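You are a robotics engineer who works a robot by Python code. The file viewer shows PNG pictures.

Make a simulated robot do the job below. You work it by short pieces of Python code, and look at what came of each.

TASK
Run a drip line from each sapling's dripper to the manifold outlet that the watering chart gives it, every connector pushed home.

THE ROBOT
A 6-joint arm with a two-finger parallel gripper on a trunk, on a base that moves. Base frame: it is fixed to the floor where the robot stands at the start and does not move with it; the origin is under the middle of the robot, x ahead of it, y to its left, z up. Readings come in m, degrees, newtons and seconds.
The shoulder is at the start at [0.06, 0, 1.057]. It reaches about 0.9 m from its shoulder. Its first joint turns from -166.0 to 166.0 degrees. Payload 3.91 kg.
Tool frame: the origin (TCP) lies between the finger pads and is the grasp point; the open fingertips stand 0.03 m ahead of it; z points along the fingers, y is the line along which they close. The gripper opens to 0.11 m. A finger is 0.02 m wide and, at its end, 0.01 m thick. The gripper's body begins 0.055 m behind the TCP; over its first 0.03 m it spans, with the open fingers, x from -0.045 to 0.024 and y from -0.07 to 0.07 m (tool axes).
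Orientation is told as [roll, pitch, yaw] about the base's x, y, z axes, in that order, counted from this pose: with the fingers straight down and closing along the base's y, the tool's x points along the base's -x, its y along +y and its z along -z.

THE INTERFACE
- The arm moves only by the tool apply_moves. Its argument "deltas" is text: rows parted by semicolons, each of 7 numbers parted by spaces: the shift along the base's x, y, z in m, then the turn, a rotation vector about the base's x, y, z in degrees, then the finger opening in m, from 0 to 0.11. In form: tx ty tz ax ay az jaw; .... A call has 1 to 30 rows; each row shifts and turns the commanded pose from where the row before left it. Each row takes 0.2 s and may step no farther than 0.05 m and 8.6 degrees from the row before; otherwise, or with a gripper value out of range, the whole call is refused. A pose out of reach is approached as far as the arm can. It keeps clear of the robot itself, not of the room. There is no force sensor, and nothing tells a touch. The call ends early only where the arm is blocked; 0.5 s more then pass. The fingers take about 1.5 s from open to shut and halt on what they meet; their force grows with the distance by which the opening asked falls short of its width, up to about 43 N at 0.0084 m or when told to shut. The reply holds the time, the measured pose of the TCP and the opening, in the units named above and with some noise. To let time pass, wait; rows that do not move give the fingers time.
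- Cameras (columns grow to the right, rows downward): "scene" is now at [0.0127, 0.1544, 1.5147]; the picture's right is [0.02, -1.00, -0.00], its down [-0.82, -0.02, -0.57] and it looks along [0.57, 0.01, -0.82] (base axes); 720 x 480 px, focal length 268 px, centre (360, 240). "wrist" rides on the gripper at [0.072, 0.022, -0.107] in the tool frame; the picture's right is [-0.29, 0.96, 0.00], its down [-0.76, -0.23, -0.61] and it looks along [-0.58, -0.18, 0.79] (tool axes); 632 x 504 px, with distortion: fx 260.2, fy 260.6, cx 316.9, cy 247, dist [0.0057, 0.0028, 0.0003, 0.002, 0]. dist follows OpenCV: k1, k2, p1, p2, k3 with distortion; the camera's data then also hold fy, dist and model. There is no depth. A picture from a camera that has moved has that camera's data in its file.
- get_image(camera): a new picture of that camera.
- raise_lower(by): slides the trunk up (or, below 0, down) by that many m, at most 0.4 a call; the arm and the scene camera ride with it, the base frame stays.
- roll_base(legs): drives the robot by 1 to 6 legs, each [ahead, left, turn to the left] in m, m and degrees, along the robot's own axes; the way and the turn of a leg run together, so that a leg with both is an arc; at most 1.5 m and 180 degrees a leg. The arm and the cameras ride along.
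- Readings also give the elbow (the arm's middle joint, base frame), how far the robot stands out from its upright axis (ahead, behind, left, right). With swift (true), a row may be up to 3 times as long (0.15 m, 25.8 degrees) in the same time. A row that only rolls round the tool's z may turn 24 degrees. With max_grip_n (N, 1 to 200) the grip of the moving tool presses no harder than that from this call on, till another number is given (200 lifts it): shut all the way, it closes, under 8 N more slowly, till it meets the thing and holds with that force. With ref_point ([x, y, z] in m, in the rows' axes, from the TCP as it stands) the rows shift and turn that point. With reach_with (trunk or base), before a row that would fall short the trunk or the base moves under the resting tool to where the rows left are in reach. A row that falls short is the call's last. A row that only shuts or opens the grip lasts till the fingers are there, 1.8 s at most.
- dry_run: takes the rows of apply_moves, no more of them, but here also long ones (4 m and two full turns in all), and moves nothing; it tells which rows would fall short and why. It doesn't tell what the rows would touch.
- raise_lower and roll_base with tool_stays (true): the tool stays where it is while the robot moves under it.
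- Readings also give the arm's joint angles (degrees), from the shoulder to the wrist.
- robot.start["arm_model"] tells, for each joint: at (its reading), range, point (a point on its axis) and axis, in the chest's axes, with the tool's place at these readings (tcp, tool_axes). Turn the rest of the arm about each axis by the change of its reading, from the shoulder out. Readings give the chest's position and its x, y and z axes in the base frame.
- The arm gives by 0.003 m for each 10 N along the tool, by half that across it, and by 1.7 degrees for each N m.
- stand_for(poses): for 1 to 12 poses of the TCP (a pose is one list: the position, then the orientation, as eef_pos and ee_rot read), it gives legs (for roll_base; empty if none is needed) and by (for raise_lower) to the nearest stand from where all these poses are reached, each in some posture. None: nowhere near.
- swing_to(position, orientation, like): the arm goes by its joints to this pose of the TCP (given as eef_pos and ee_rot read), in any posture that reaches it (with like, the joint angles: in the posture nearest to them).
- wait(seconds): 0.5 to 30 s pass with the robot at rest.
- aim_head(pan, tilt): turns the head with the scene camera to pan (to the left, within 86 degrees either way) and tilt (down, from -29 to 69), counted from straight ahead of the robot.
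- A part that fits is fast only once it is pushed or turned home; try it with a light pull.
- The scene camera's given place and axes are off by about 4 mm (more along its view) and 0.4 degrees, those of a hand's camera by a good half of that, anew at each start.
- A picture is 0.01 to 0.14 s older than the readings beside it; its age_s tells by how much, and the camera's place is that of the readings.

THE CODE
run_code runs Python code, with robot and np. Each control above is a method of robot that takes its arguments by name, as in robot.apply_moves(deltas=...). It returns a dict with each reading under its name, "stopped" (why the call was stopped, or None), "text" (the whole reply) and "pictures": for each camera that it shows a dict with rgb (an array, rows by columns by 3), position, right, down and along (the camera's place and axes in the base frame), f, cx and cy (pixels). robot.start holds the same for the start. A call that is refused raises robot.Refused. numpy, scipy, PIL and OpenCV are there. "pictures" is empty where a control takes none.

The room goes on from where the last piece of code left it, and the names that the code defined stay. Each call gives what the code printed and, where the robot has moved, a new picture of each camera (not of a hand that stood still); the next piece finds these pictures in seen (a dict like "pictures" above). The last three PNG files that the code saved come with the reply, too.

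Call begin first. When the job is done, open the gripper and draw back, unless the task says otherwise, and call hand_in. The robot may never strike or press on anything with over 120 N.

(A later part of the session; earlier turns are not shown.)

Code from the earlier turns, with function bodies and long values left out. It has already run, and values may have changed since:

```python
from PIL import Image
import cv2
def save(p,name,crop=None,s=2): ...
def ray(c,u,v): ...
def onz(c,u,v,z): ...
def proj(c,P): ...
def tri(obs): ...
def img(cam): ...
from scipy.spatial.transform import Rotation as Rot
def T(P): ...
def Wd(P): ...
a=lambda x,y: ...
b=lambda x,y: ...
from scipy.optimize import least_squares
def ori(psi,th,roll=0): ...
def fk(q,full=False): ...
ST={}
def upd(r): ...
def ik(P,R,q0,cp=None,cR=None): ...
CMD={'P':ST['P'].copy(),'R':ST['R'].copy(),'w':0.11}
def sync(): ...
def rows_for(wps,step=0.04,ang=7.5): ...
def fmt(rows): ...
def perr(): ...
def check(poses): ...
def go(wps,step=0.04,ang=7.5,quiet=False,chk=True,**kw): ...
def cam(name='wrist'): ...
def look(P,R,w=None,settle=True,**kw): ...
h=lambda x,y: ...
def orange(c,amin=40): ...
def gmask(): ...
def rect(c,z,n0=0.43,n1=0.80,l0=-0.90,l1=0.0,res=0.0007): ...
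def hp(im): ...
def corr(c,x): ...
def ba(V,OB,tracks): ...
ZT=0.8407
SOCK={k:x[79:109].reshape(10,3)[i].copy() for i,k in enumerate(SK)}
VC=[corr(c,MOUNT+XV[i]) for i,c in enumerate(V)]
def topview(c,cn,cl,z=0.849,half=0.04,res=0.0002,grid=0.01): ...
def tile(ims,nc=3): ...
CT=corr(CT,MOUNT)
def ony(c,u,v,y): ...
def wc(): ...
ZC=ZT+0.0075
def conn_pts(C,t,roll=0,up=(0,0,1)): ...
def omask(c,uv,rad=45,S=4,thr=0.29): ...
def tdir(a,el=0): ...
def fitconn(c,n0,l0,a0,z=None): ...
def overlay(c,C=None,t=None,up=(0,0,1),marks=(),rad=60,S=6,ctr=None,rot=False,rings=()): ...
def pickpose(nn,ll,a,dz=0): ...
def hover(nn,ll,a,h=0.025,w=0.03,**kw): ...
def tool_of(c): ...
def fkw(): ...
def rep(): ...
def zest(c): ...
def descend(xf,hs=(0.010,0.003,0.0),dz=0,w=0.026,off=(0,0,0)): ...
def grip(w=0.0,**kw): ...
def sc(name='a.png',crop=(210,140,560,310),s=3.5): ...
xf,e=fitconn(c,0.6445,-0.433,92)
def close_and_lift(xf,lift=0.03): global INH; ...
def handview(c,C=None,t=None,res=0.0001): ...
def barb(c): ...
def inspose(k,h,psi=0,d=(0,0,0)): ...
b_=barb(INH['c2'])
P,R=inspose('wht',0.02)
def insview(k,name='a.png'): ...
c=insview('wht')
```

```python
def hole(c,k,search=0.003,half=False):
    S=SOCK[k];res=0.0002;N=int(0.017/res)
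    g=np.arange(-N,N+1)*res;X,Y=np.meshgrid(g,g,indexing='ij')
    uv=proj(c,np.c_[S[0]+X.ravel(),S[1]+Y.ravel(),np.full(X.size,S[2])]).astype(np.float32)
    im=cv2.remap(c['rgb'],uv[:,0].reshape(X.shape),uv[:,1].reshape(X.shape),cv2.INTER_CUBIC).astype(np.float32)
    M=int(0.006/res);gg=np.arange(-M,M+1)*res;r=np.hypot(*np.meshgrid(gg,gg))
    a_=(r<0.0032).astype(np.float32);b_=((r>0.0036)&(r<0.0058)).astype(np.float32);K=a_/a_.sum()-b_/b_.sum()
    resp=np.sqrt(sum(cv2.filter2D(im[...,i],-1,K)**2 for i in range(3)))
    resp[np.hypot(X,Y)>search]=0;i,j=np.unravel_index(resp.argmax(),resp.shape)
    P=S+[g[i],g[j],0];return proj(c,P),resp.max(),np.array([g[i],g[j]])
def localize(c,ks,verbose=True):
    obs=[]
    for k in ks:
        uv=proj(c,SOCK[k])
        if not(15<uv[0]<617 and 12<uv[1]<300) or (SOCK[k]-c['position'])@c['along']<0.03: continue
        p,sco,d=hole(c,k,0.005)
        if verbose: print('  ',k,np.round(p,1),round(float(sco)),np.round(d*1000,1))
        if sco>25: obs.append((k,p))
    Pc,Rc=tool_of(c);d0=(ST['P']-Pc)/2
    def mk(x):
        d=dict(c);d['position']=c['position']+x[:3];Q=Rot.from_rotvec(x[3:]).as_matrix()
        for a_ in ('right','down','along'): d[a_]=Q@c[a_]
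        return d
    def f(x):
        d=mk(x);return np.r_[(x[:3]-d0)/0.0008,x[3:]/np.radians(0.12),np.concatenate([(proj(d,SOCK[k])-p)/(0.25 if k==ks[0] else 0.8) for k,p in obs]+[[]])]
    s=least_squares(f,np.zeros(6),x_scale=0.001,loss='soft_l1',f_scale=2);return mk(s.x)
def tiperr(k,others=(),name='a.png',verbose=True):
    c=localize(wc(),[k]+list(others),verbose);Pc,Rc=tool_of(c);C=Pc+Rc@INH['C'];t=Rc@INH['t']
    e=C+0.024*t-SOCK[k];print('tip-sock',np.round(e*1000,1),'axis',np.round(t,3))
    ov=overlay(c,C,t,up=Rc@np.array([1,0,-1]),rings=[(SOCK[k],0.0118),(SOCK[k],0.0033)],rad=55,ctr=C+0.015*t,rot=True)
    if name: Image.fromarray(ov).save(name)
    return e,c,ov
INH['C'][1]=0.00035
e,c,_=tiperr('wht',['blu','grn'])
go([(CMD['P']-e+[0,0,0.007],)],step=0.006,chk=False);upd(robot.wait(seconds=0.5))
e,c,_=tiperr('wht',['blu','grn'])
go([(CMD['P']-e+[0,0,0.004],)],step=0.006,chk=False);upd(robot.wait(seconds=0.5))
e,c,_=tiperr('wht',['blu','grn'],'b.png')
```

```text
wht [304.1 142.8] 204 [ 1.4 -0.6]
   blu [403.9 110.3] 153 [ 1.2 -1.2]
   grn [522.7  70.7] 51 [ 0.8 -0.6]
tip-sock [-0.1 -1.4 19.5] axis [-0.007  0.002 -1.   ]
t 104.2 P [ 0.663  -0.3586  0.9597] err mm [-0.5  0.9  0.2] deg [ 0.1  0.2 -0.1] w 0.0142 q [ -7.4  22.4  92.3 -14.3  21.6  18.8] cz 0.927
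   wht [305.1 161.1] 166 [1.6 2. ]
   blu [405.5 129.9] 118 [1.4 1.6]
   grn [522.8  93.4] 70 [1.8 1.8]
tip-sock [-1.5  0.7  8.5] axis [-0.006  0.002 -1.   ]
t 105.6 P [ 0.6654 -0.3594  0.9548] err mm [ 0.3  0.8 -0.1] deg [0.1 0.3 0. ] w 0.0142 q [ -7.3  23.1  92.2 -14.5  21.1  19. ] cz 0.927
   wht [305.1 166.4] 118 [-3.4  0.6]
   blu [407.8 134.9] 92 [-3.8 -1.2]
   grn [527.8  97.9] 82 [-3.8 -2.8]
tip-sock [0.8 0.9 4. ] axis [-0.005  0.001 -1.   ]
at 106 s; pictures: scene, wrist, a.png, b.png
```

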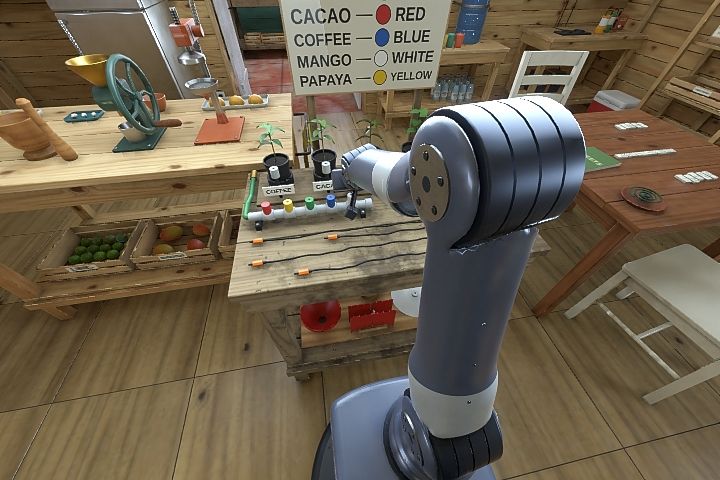

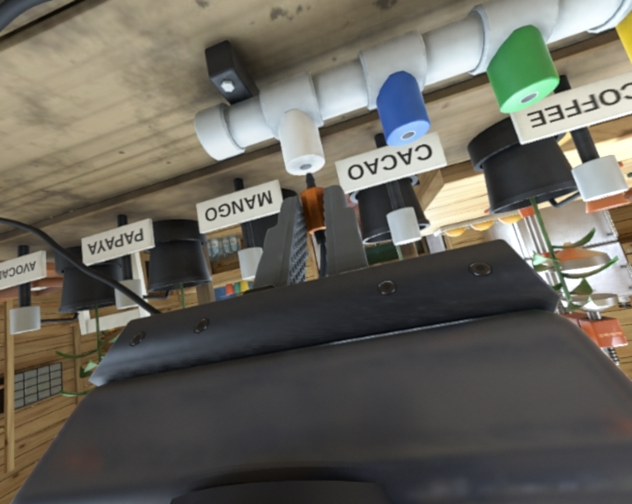

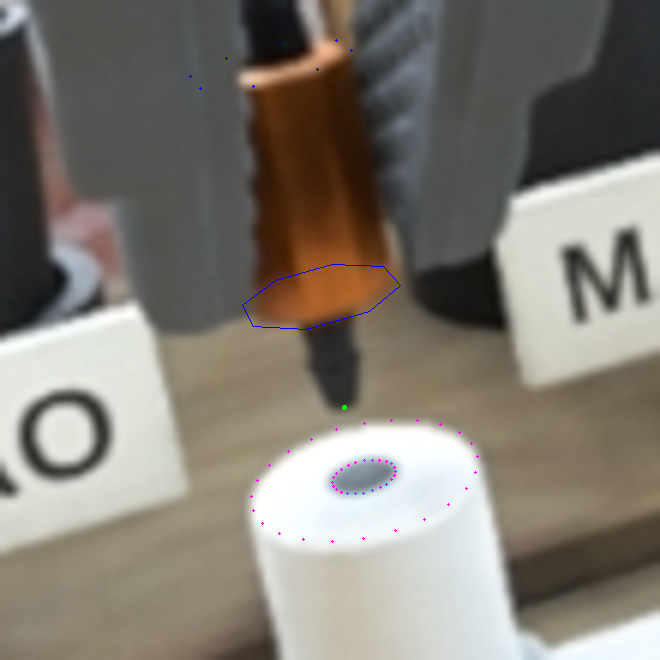

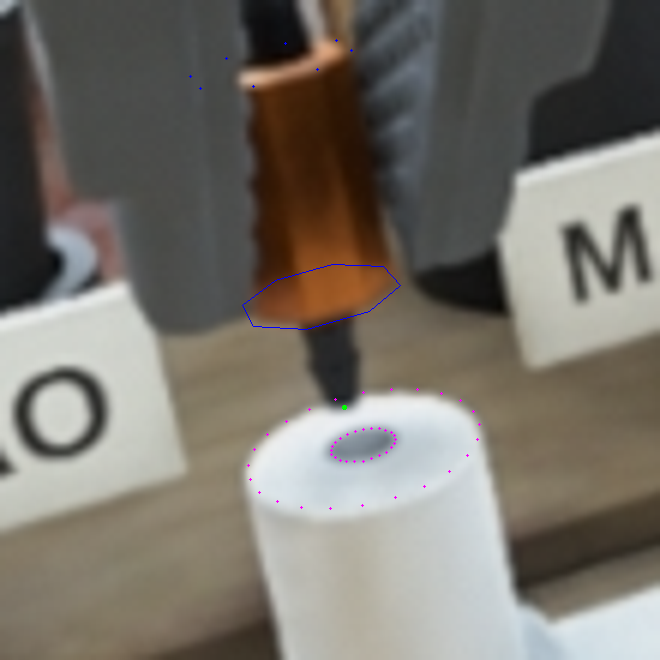

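```python
go([(CMD['P']+[-0.0005,-0.0009,-0.002],)],step=0.006,chk=False);upd(robot.wait(seconds=0.5))
e,c,o1=tiperr('wht',['blu','grn'],None)
go([(CMD['P']+[0,-e[1]*0.7,-0.006],)],step=0.003,chk=False);upd(robot.wait(seconds=0.5))
def tipview(k,others=()):
    c=wc()
    if others: c=localize(c,[others[0]]+list(others[1:]),False)
    Pc,Rc=tool_of(c);C=Pc+Rc@INH['C'];t=Rc@INH['t'];e=C+0.024*t-SOCK[k]
    print('tip-sock',np.round(e*1000,1),'eef',np.round((ST['P']+ST['R']@(INH['C']+0.024*INH['t'])-SOCK[k])*1000,1),'arm err',np.round(perr()[0],1),np.round(perr()[1],1))
    return overlay(c,C,t,up=Rc@np.array([1,0,-1]),rings=[(SOCK[k],0.0118)],rad=50,ctr=C+0.012*t,rot=True)
o2=tipview('wht',['blu','grn'])
Image.fromarray(tile([o1[30:,30:],o2],2)).save('a.png')
```

```text
t 109.3 P [ 0.6644 -0.3617  0.9541] err mm [-0.2 -0.6  1.2] deg [ 0.1  0.3 -0.2] w 0.0142 q [ -7.1  23.1  92.5 -14.3  20.8  18.8] cz 0.927
   wht [308.1 168.3] 104 [-0.2  0.2]
   blu [410.9 137.2] 92 [ 0.  -0.4]
   grn [531.  100.7] 97 [ 0.6 -0.4]
tip-sock [ 0.1 -0.5  2.6] axis [-0.006  0.003 -1.   ]
t 111.0 P [ 0.6624 -0.3594  0.9478] err mm [-2.2  1.4  0.9] deg [ 0.   0.2 -0.3] w 0.0142 q [ -7.3  23.4  93.2 -15.6  19.9  20.2] cz 0.927
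tip-sock [-0.7  0.9 -2.5] eef [-1.1  2.  -4.3] arm err [-2.1  1.5  0.9] [ 0.1  0.2 -0.2]
at 111 s; pictures: scene, wrist, a.png
```

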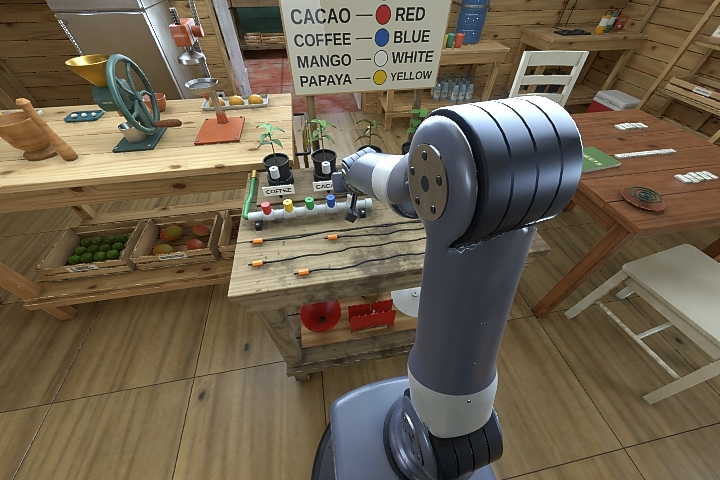

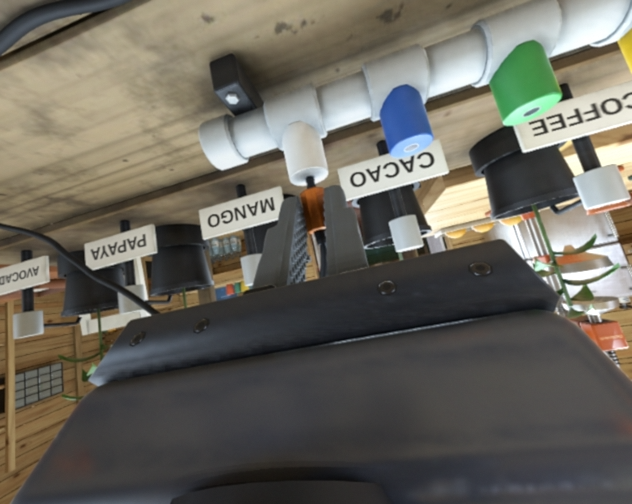

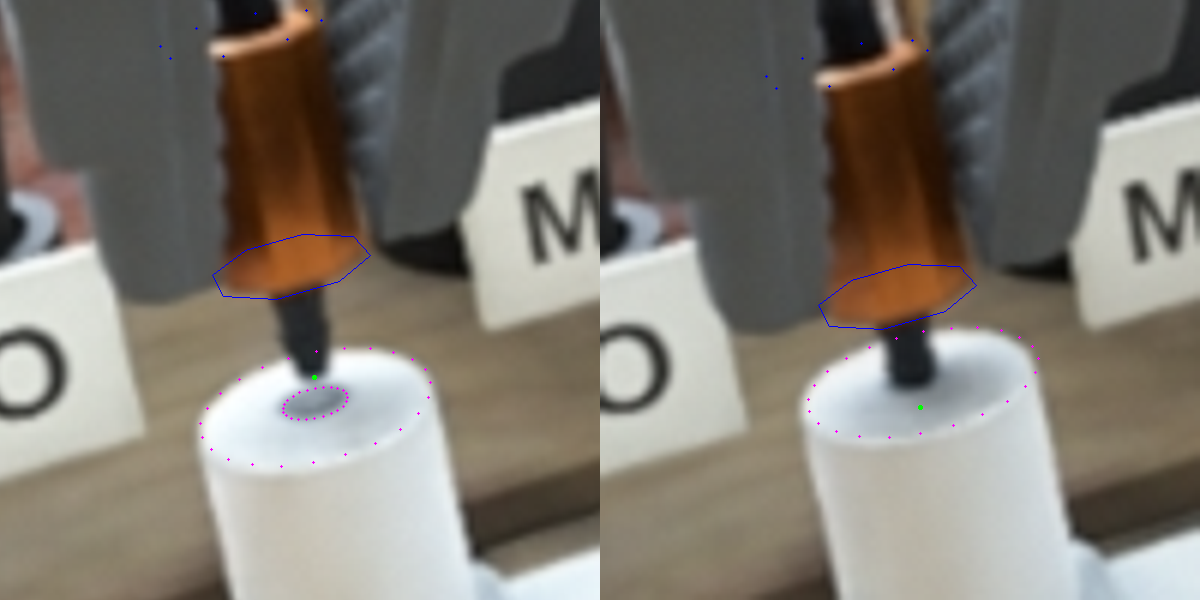

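```python
os_=[]
for d in ([0.0005,-0.0004,-0.004],[0.0003,0,-0.004],[0.0005,0,-0.003]):
    go([(CMD['P']+d,)],step=0.002,chk=False,quiet=True);upd(robot.wait(seconds=0.5))
    os_.append(tipview('wht',['blu','grn']))
Image.fromarray(tile(os_,3)).save('a.png')
```

```text
tip-sock [-0.3  1.2 -5.8] eef [ 0.6  1.6 -5.5] arm err [-0.8  1.3  3.7] [ 0.2  0.4 -0. ]
tip-sock [-1.7 -0.7 -9. ] eef [ 0.   0.9 -6.7] arm err [-1.8  0.6  6.5] [ 0.2  0.2 -0. ]
tip-sock [ 0.   1.8 -8.1] eef [-0.7  1.5 -8.4] arm err [-3.2  1.2  7.7] [ 0.3 -0.1  0. ]
at 118 s; pictures: scene, wrist, a.png
```

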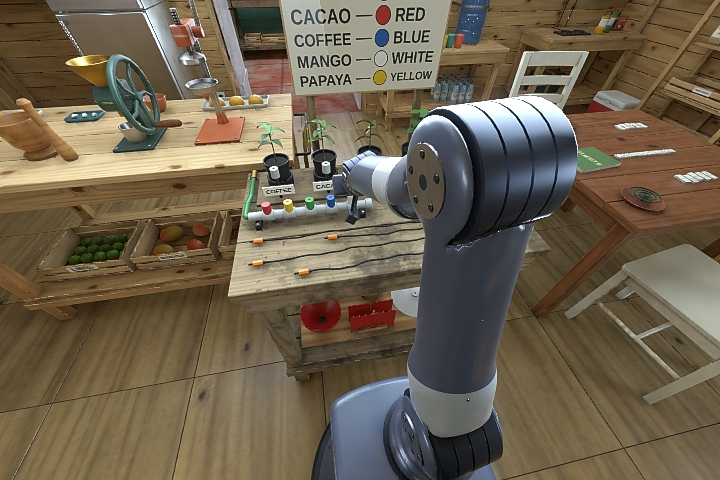

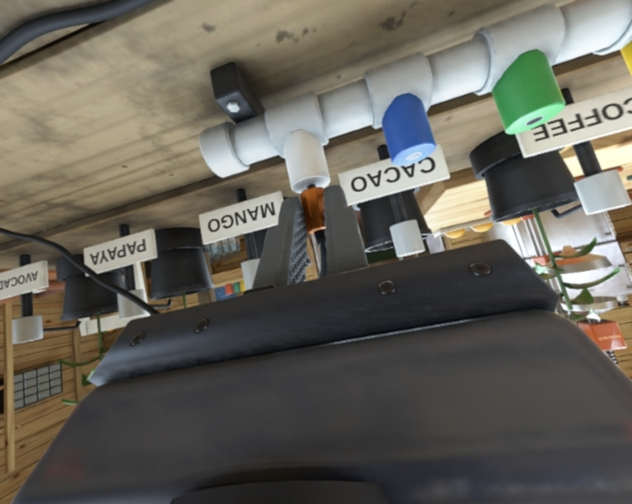

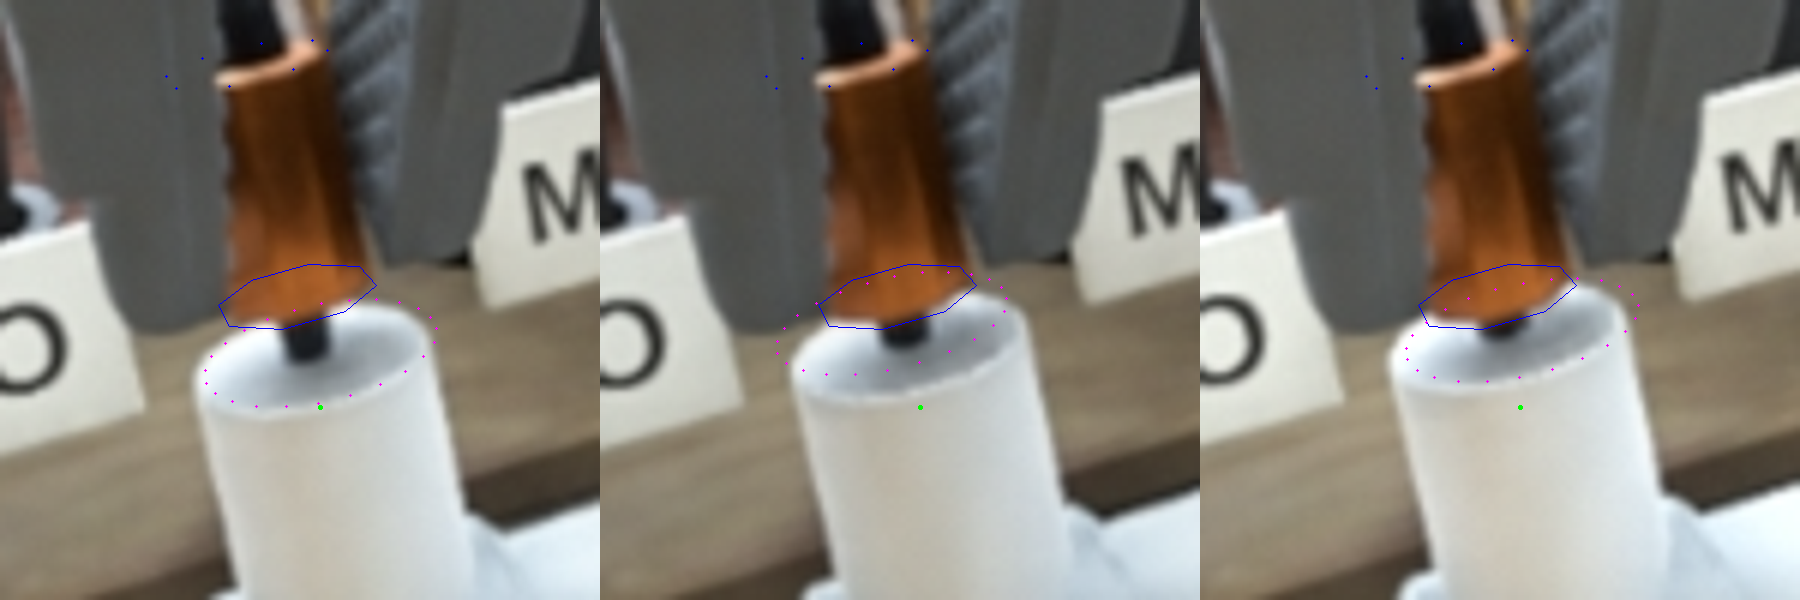

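```python
os_=[]
for d in ([0.0004,-0.0004,-0.002],[0.0005,0,-0.002],[0.0005,0,-0.002]):
    go([(CMD['P']+d,)],step=0.002,chk=False,quiet=True);upd(robot.wait(seconds=0.5))
    os_.append(tipview('wht'))
Image.fromarray(tile(os_,3)).save('a.png')
```

```text
tip-sock [ -0.2   0.9 -12.4] eef [  1.2   0.1 -11.1] arm err [-1.4  0.4  7.1] [ 0.1  0.3 -0.1]
tip-sock [  0.2   0.4 -12.8] eef [  1.3   0.1 -11.4] arm err [-2.   0.4  8.7] [ 0.1  0.  -0.1]
tip-sock [ -0.9   1.1 -12.5] eef [  0.5   0.9 -11.8] arm err [-3.4  1.2 10.3] [ 0.1 -0.1 -0.1]
at 124 s; pictures: scene, wrist, a.png
```

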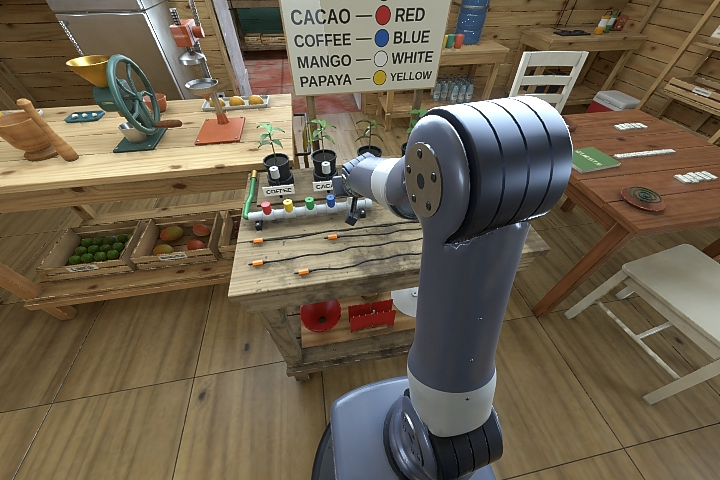

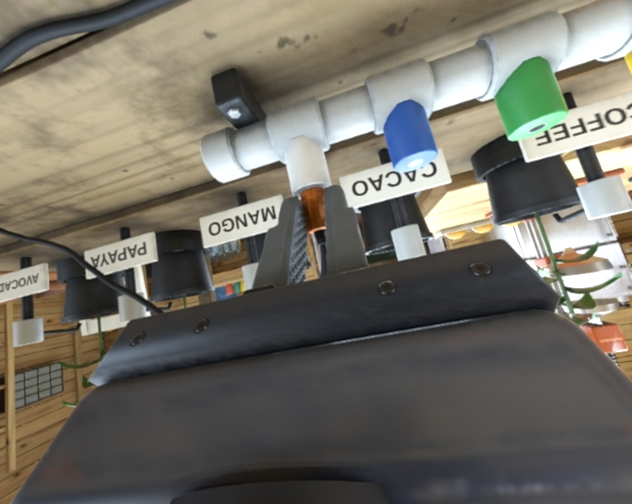

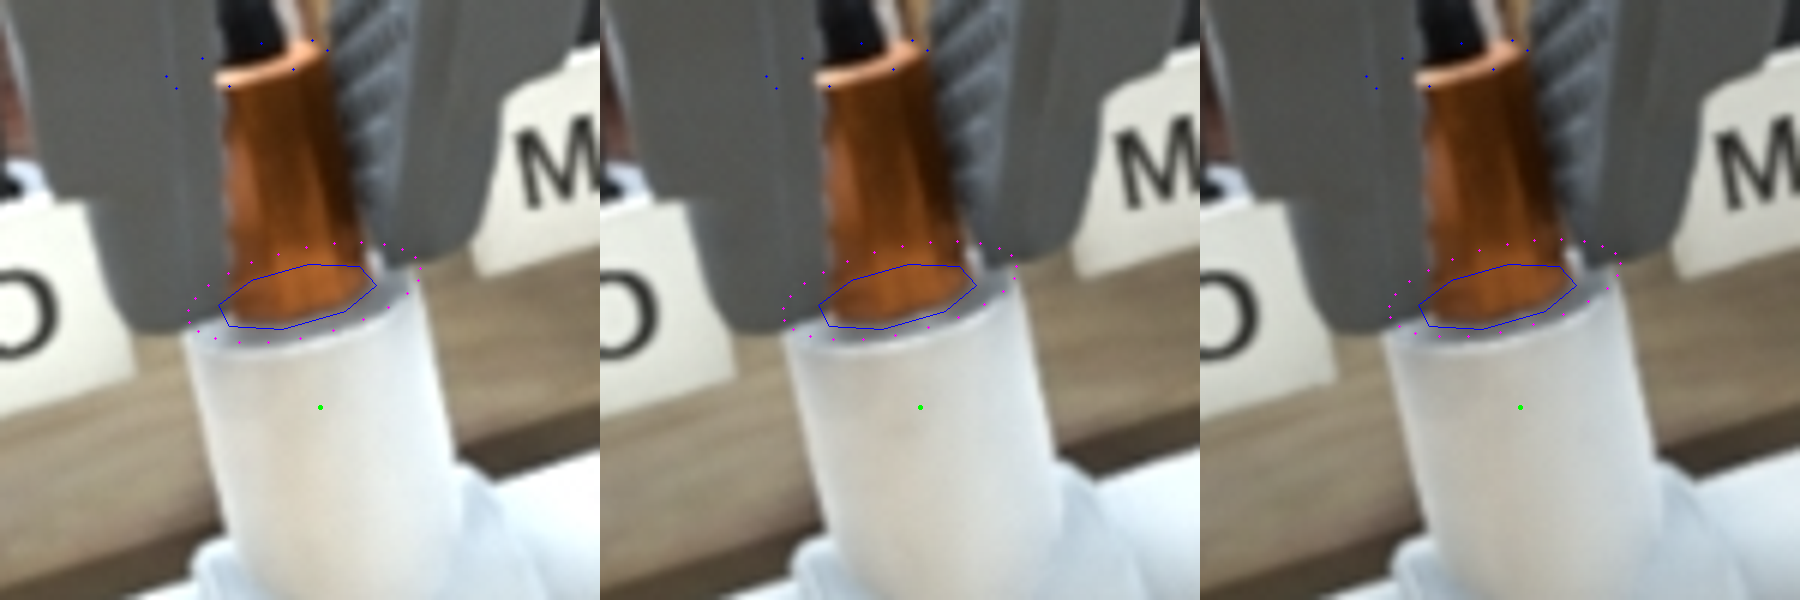

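```python
os_=[]
for d in ([-0.0028,0,0.0095],[-0.0007,0,0.003],[0.0007,0,-0.004]):
    go([(CMD['P']+d,)],step=0.003,chk=False,quiet=True);upd(robot.wait(seconds=0.5))
    os_.append(tipview('wht'))
Image.fromarray(tile(os_,3)).save('a.png')
grip(0.032)
go([(CMD['P']+[-0.03,0,0.008],)],step=0.01);upd(robot.wait(seconds=0.5))
c=wc();Image.fromarray(overlay(c,SOCK['wht']+[0,0,0.012],[0,0,-1],up=(1,0,0),rad=60,rot=True)).save('b.png')
```

```text
tip-sock [ -0.5   1.1 -11.9] eef [  0.5   0.8 -11.6] arm err [-0.2  1.1  1.2] [ 0.1  0.5 -0.2]
tip-sock [ -1.1   2.2 -12.3] eef [ -1.1   1.9 -12.6] arm err [-0.7  2.  -2.7] [ 0.1  0.9 -0. ]
tip-sock [ -1.    0.6 -11.6] eef [ -1.    1.7 -12.7] arm err [-1.7  2.   1.1] [ 0.1  0.5 -0.2]
t 131.8 P [ 0.6647 -0.3602  0.9391] err mm [0.2 1.3 0.7] deg [ 0.1  0.  -0.5] w 0.0322 q [ -7.4  24.4  93.8 -18.2  18.2  23.1] cz 0.926
t 133.1 P [ 0.6328 -0.3597  0.948 ] err mm [-1.7  1.9  1.6] deg [-0.  -0.1 -0.5] w 0.0322 q [ -8.   19.3  99.1 -19.8  18.1  25.1] cz 0.926
at 134 s; pictures: scene, wrist, a.png, b.png
```

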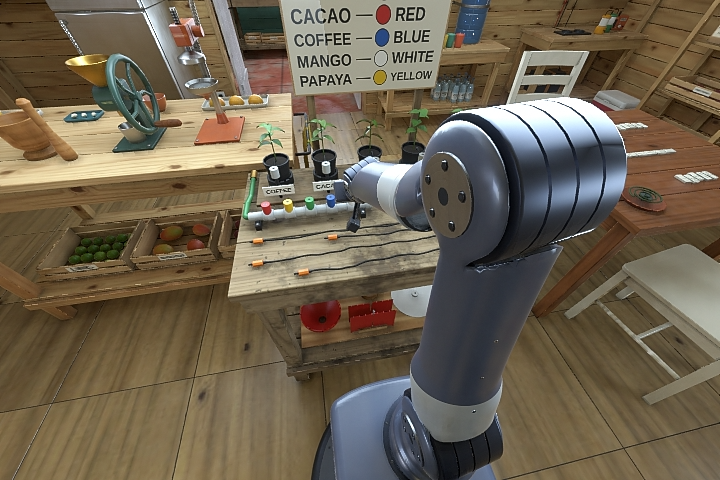

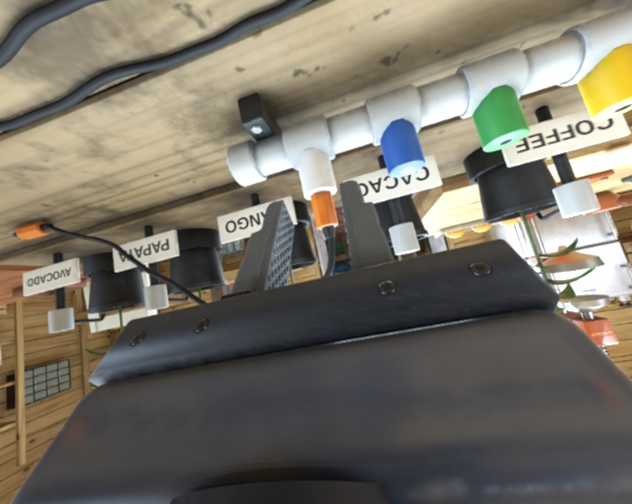

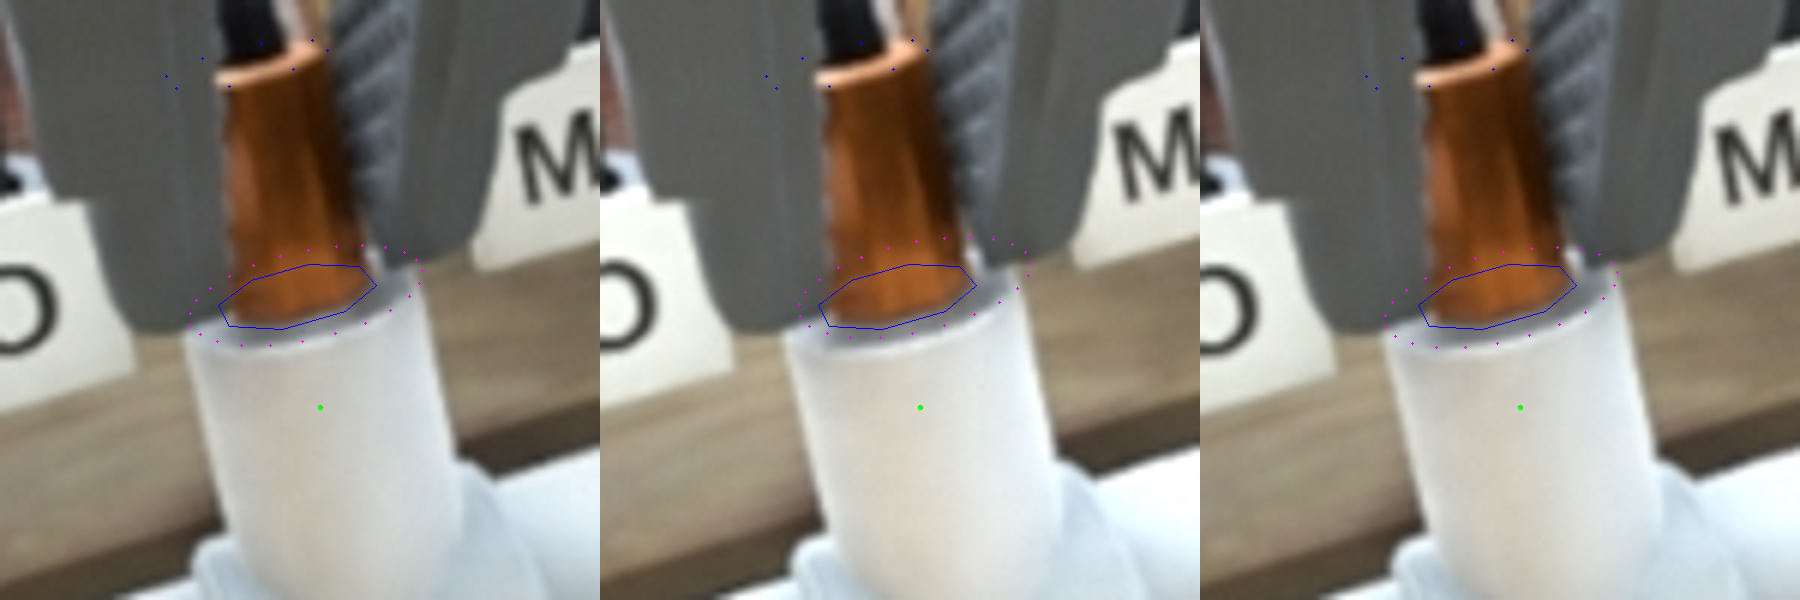

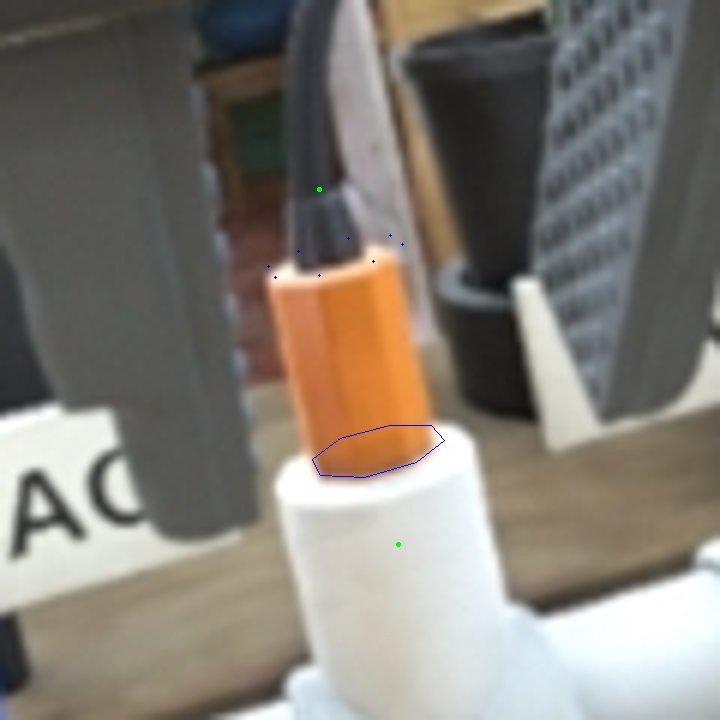

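```python
go([([0.58,-0.36,0.99],),([0.55,-0.45,1.06],ori(20,10)),([0.62,-0.62,1.02],ori(90,-45))],ang=7)
upd(robot.wait(seconds=0.5))
c=wc()
def findconn(c,amin=40):
    out=[]
    for cen,st,m in orange(c,amin):
        P=onz(c,*cen,ZC)
        if 0.44<P[0]<0.76 and -0.9<P[1]<-0.02: out.append(P);print('  orange at',np.round(cen),P,st[4])
    return out
findconn(c);s=sc('b.png')
Image.fromarray(topview(c,0.63,-0.70,z=ZC,half=0.16,res=0.0004,grid=0.02)).save('a.png')
```

```text
t 138.3 P [ 0.6201 -0.6204  1.0209] err mm [ 0.1 -0.4  0.9] deg [-0.1 -0.1 -0.1] w 0.0322 q [  7.2  33.6  65.3 -45.8  78.5 -88.5] cz 0.926
  orange at [363.  89.] [ 0.5563 -0.8129  0.8482] 277
  orange at [321. 106.] [ 0.6102 -0.809   0.8482] 240
  orange at [367. 184.] [ 0.5785 -0.6968  0.8482] 285
  orange at [256. 222.] [ 0.7208 -0.6872  0.8482] 143
  orange at [467. 235.] [ 0.4931 -0.6139  0.8482] 78
  orange at [455. 237.] [ 0.5042 -0.6143  0.8482] 147
at 139 s; pictures: scene, wrist, b.png, a.png
```

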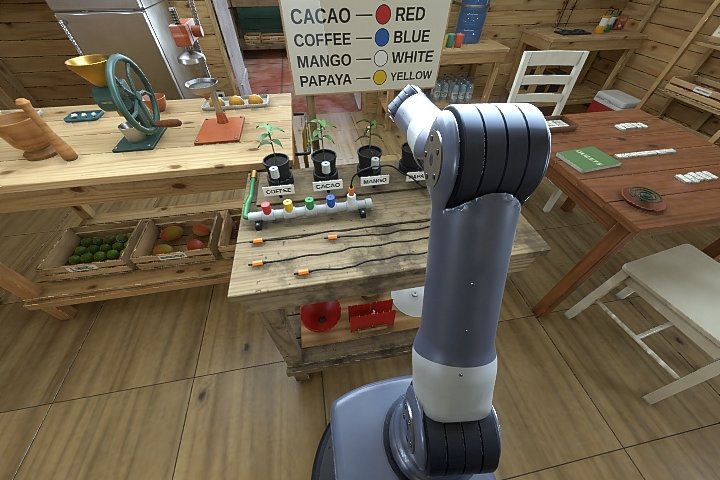

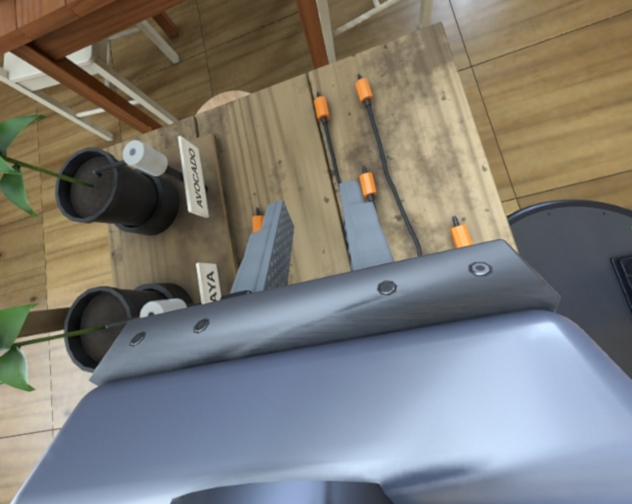

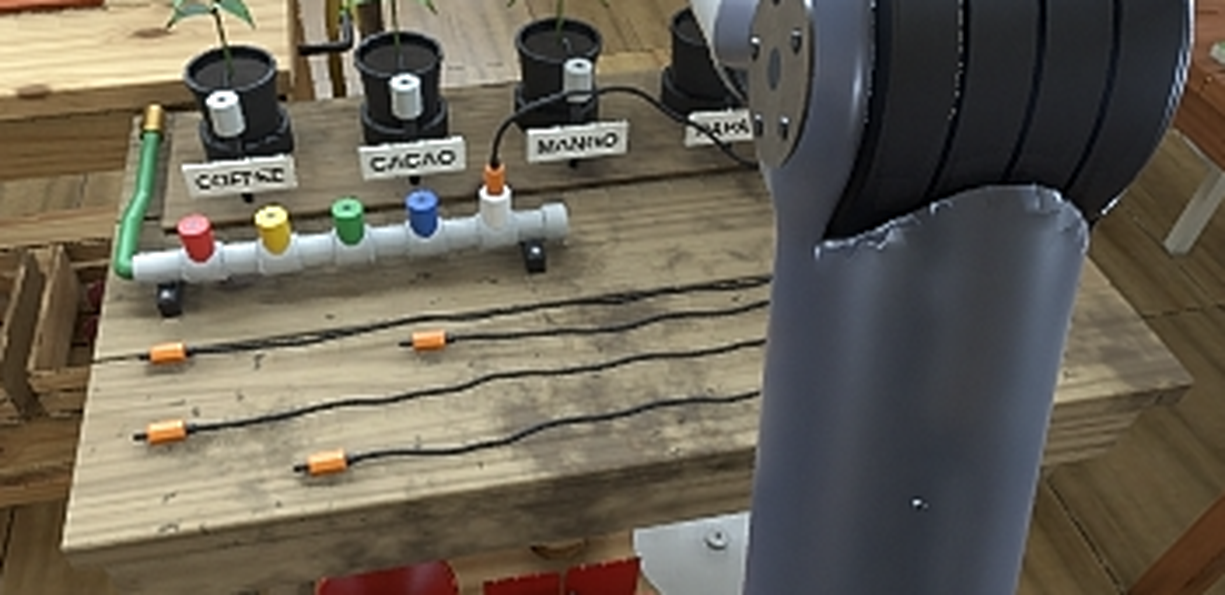

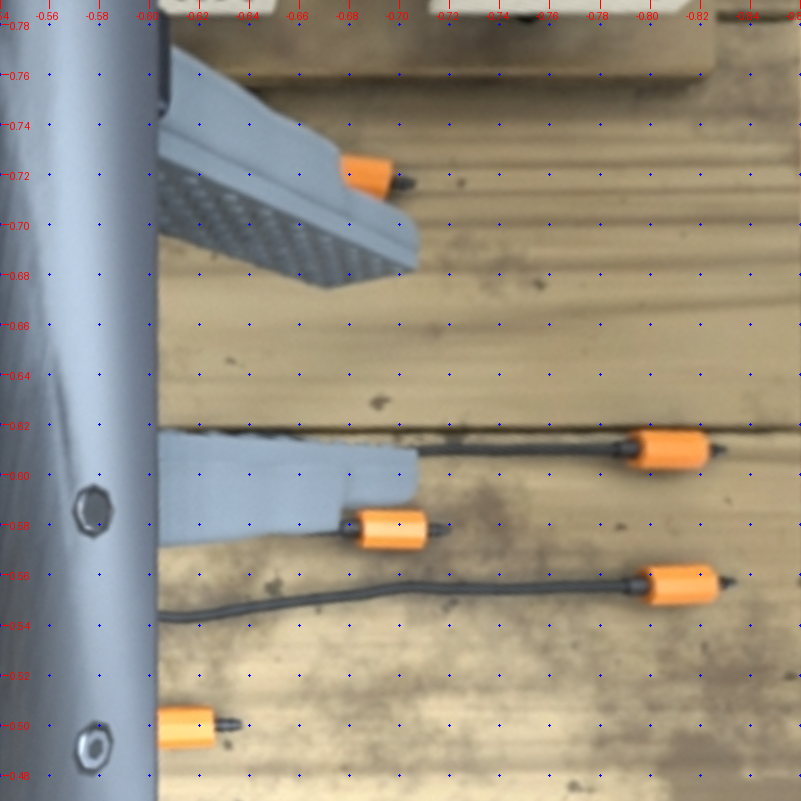

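```python
c0=c
go([([0.68,-0.67,0.99],ori(90,-10),0.06)]);upd(robot.wait(seconds=0.5))
c=wc();findconn(c);save(c,'a.png',(0,0,632,330),2)
print(fitconn(c,0.719,-0.684,-97))
# label corners, pot
def tp(obs):
    P,e=tri([(VC[i],*h(*xy)) for i,xy in obs]);return P,e
h=lambda x,y:(x/2-0.5,y/2-0.5)
print('papaya label top corners',tp([(4,(670,133)),(5,(225,291))]),tp([(4,(870,55)),(5,(367,240))]))
print('bottom',tp([(4,(659,93)),(5,(223,266))]))
print('pot4 stem',tp([(4,(787,291)),(5,(396,405))]))
print('leaf tips',tp([(4,(473,424)),(5,(97,528))]),tp([(4,(624,403)),(5,(252,508))]))
```

```text
t 140.6 P [ 0.6814 -0.6706  0.9891] err mm [ 1.4 -0.6 -0.9] deg [-0.1 -0.4 -0.4] w 0.0603 q [  21.7   51.3   31.    -9.3   93.5 -112.1] cz 0.927
  orange at [430. 109.] [ 0.5778 -0.6959  0.8482] 641
  orange at [282. 172.] [ 0.7207 -0.6822  0.8482] 382
  orange at [525. 173.] [ 0.4999 -0.6155  0.8482] 265
(array([  0.719 ,  -0.6827, -93.1764,  -1.4593]), np.float64(0.8071574473018371))
papaya label top corners (array([ 0.7739, -0.6447,  0.9024]), [[-0.1, -0.4], [0.2, 0.3]]) (array([ 0.7733, -0.553 ,  0.9026]), [[0.0, 0.5], [-0.2, -0.4]])
bottom (array([ 0.7669, -0.6453,  0.8858]), [[0.6, 2.8], [-1.5, -2.0]])
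pot4 stem (array([ 0.8617, -0.5982,  0.9339]), [[-0.1, -0.5], [0.2, 0.4]])
leaf tips (array([ 0.8324, -0.7813,  0.9913]), [[-0.1, -0.2], [0.1, 0.1]]) (array([ 0.8637, -0.7032,  0.9815]), [[0.3, 0.9], [-0.3, -0.8]])
at 141 s; pictures: scene, wrist, a.png
```

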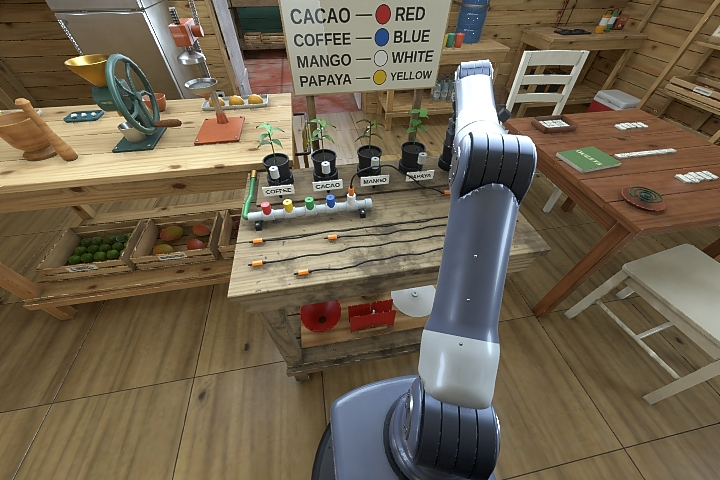

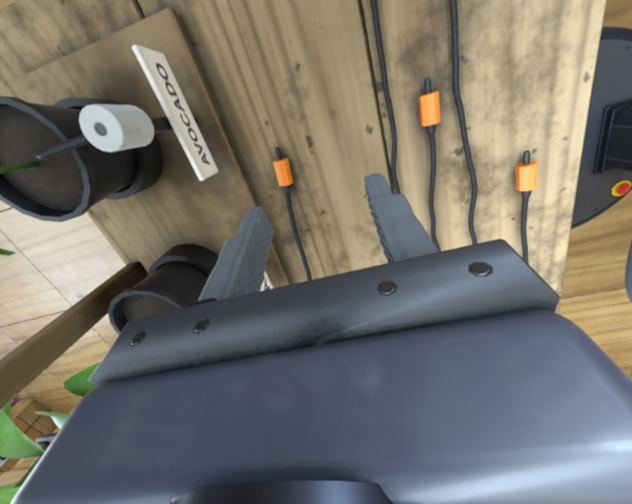

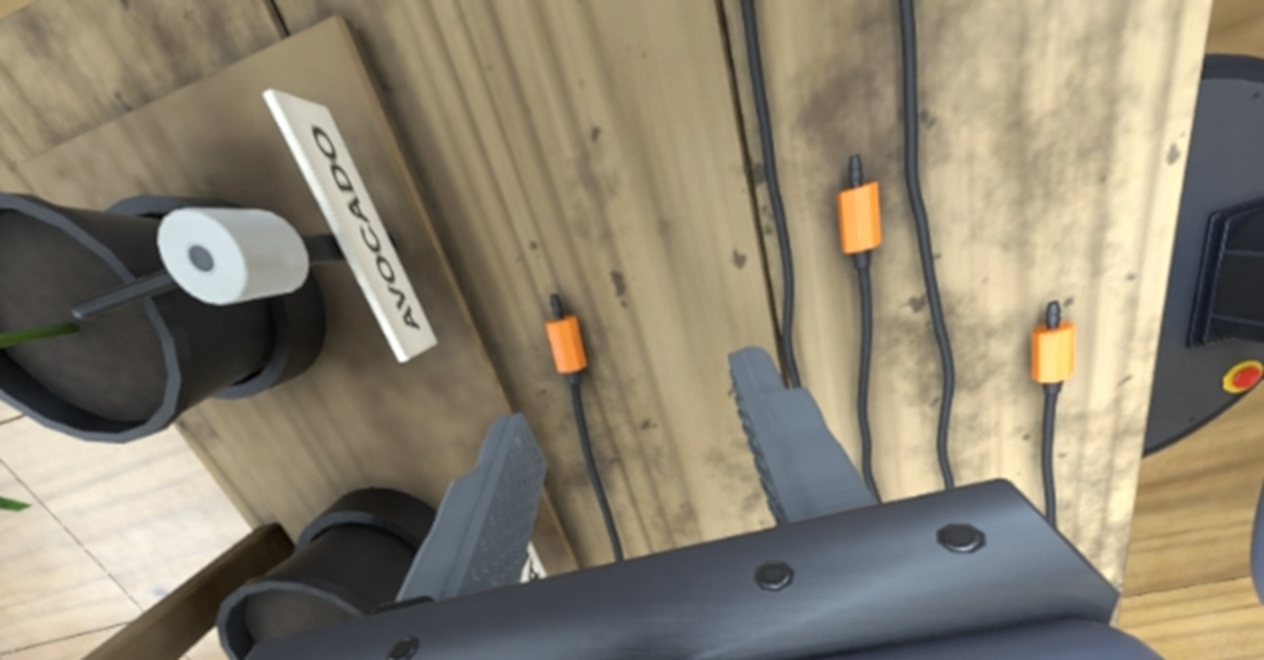

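```python
def vpose(nn,ll,a,dz=0,th=0):
    R=ori(((a+360)%360)-180,th);return np.array([nn,ll,ZT+0.003+dz])-R@np.array([0,0,0.027]),R
P,R=vpose(0.719,-0.683,-94)
go([(P+[-0.01,0,0.105],R,0.03),(P+[0,0,0.08],R),(P+[0,0,0.025],R)],step=0.02);upd(robot.wait(seconds=0.5))
c=wc();xf,e=fitconn(c,0.719,-0.683,-94);print(xf,e);save(c,'a.png',(0,0,632,330),2)
```

```text
t 143.0 P [ 0.7187 -0.6812  0.8974] err mm [-0.3  1.8  1.7] deg [-0.1 -0.3 -0.5] w 0.0301 q [  24.3   65.1   20.5    0.1   94.  -109.7] cz 0.927
[  0.7197  -0.6839 -93.4431  -1.7157] 0.556527970932571
at 143 s; pictures: scene, wrist, a.png
```

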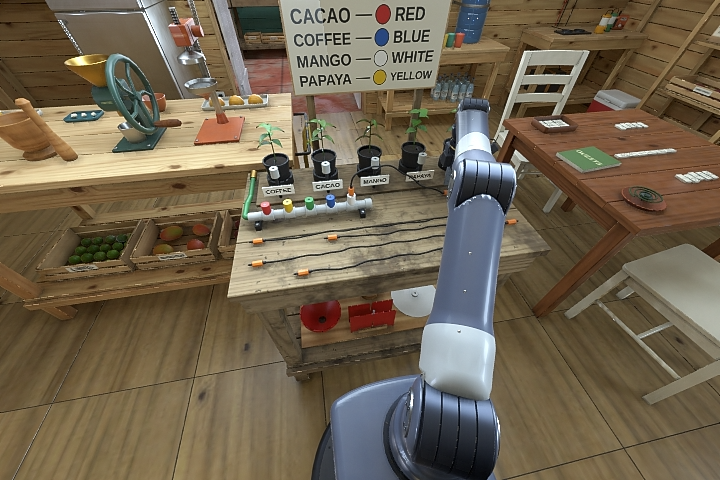

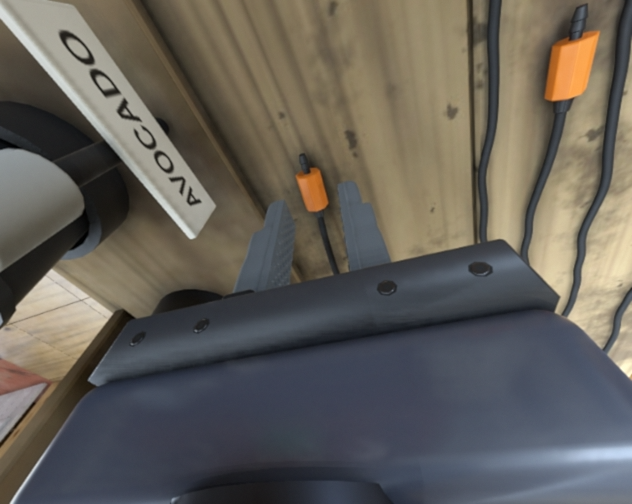

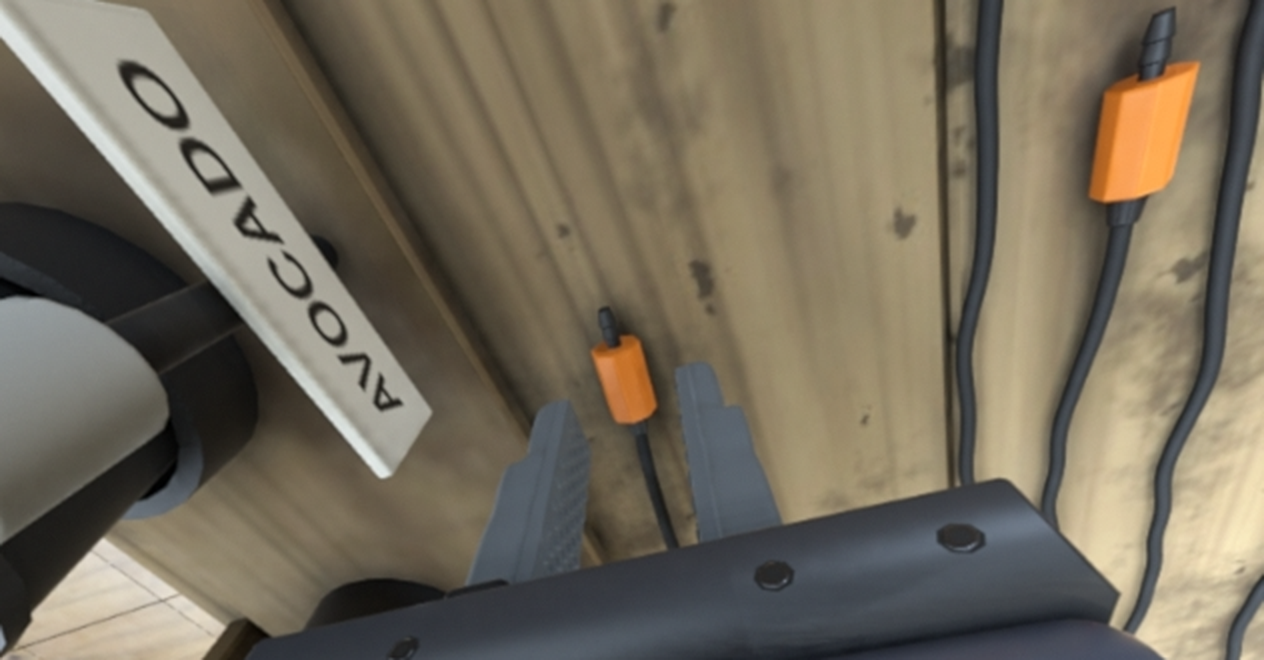

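```python
Pc,Rc=tool_of(c);Pc[2]=zest(c);P,R=vpose(xf[0],xf[1],-94)
go([(CMD['P']+P-Pc,R,0.026)],step=0.01)
grip(0)
go([(CMD['P']+[0,0,0.005],),(CMD['P']+[-0.068,-0.002,0.005],ori(82,0)),(CMD['P']+[-0.068,-0.002,0.0],)],step=0.012)
grip(0.035)
go([(CMD['P']+[0,0,0.03],)],step=0.012);upd(robot.wait(seconds=1))
c=wc();xf,e=fitconn(c,0.652,-0.686,-98);print(xf,e);s=sc()
```

```text
t 144.5 P [ 0.7204 -0.6831  0.871 ] err mm [-0.1  1.5  1.3] deg [-0.1 -0.2 -0.5] w 0.0262 q [  24.4   66.1   23.     0.1   90.7 -109.8] cz 0.927
t 145.0 P [ 0.7203 -0.6831  0.8709] err mm [-0.2  1.5  1.2] deg [-0.1 -0.2 -0.5] w 0.0143 q [  24.4   66.2   22.8    0.1   90.8 -109.8] cz 0.927
t 147.0 P [ 0.6533 -0.6845  0.8707] err mm [0.8 2.1 1. ] deg [-0.  -0.1 -0. ] w 0.0143 q [  27.2   53.2   47.6    0.1   79.1 -109. ] cz 0.927
t 147.8 P [ 0.6532 -0.6848  0.8698] err mm [0.7 1.9 0.1] deg [ 0.1 -0.2 -0.6] w 0.0353 q [  27.2   53.2   47.6    0.1   79.  -108.5] cz 0.927
t 148.8 P [ 0.6525 -0.687   0.8995] err mm [ 0.  -0.4 -0.2] deg [ 0.1 -0.2 -0.6] w 0.0353 q [  27.4   52.1   44.5    0.1   83.3 -108.7] cz 0.927
[  0.653   -0.6856 -95.8613  -1.4675] 0.399280616246051
at 150 s; pictures: scene, wrist, a.png
```

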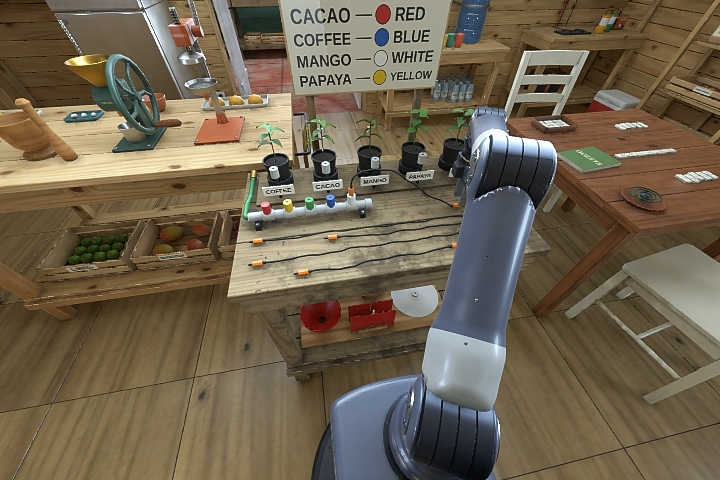

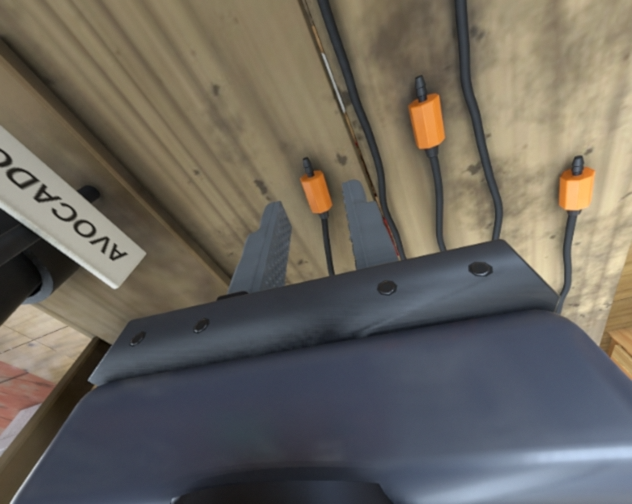

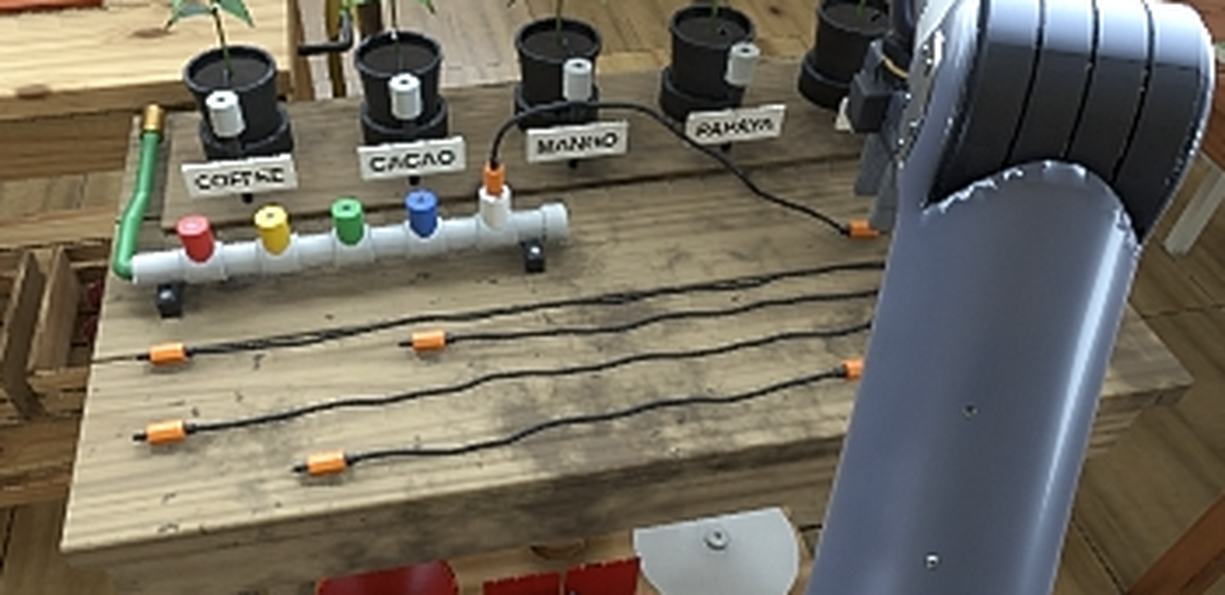

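```python
go([(CMD['P']+[0,0,0.02],)],quiet=True)
xf,c=hover(xf[0],xf[1],xf[2],h=0.02,w=0.03)
Ct=descend(xf,hs=(0.006,0.0),dz=0.0,w=0.03,off=-0.0008*tdir(xf[2]))
s=sc('b.png')
```

```text
t 153.8 P [ 0.6534 -0.668   0.89  ] err mm [-1.3  1.7  1.2] deg [-0.1 -0.3  0.3] w 0.0304 q [ 11.6  49.6  61.9 -48.4  70.9 -77.9] cz 0.927
fit [  0.654   -0.686  -99.1023  -1.3846] 0.38264780761627193
h 0.006 fit [  0.654   -0.6862 -99.3815  -1.4995] 0.35 move [  1.3   0.9 -15.1]
h 0.0 fit [   0.6536   -0.686  -100.0543   -1.5689] 0.32 move [-1.2  0.  -4.8]
in tool [-3.5 -0.8 26.3] fit [  0.6524  -0.685  -99.6078  -1.5971] 0.28 z 0.8698683562442537 0.8685999999999999
at 156 s; pictures: scene, wrist, a.png, b.png
```

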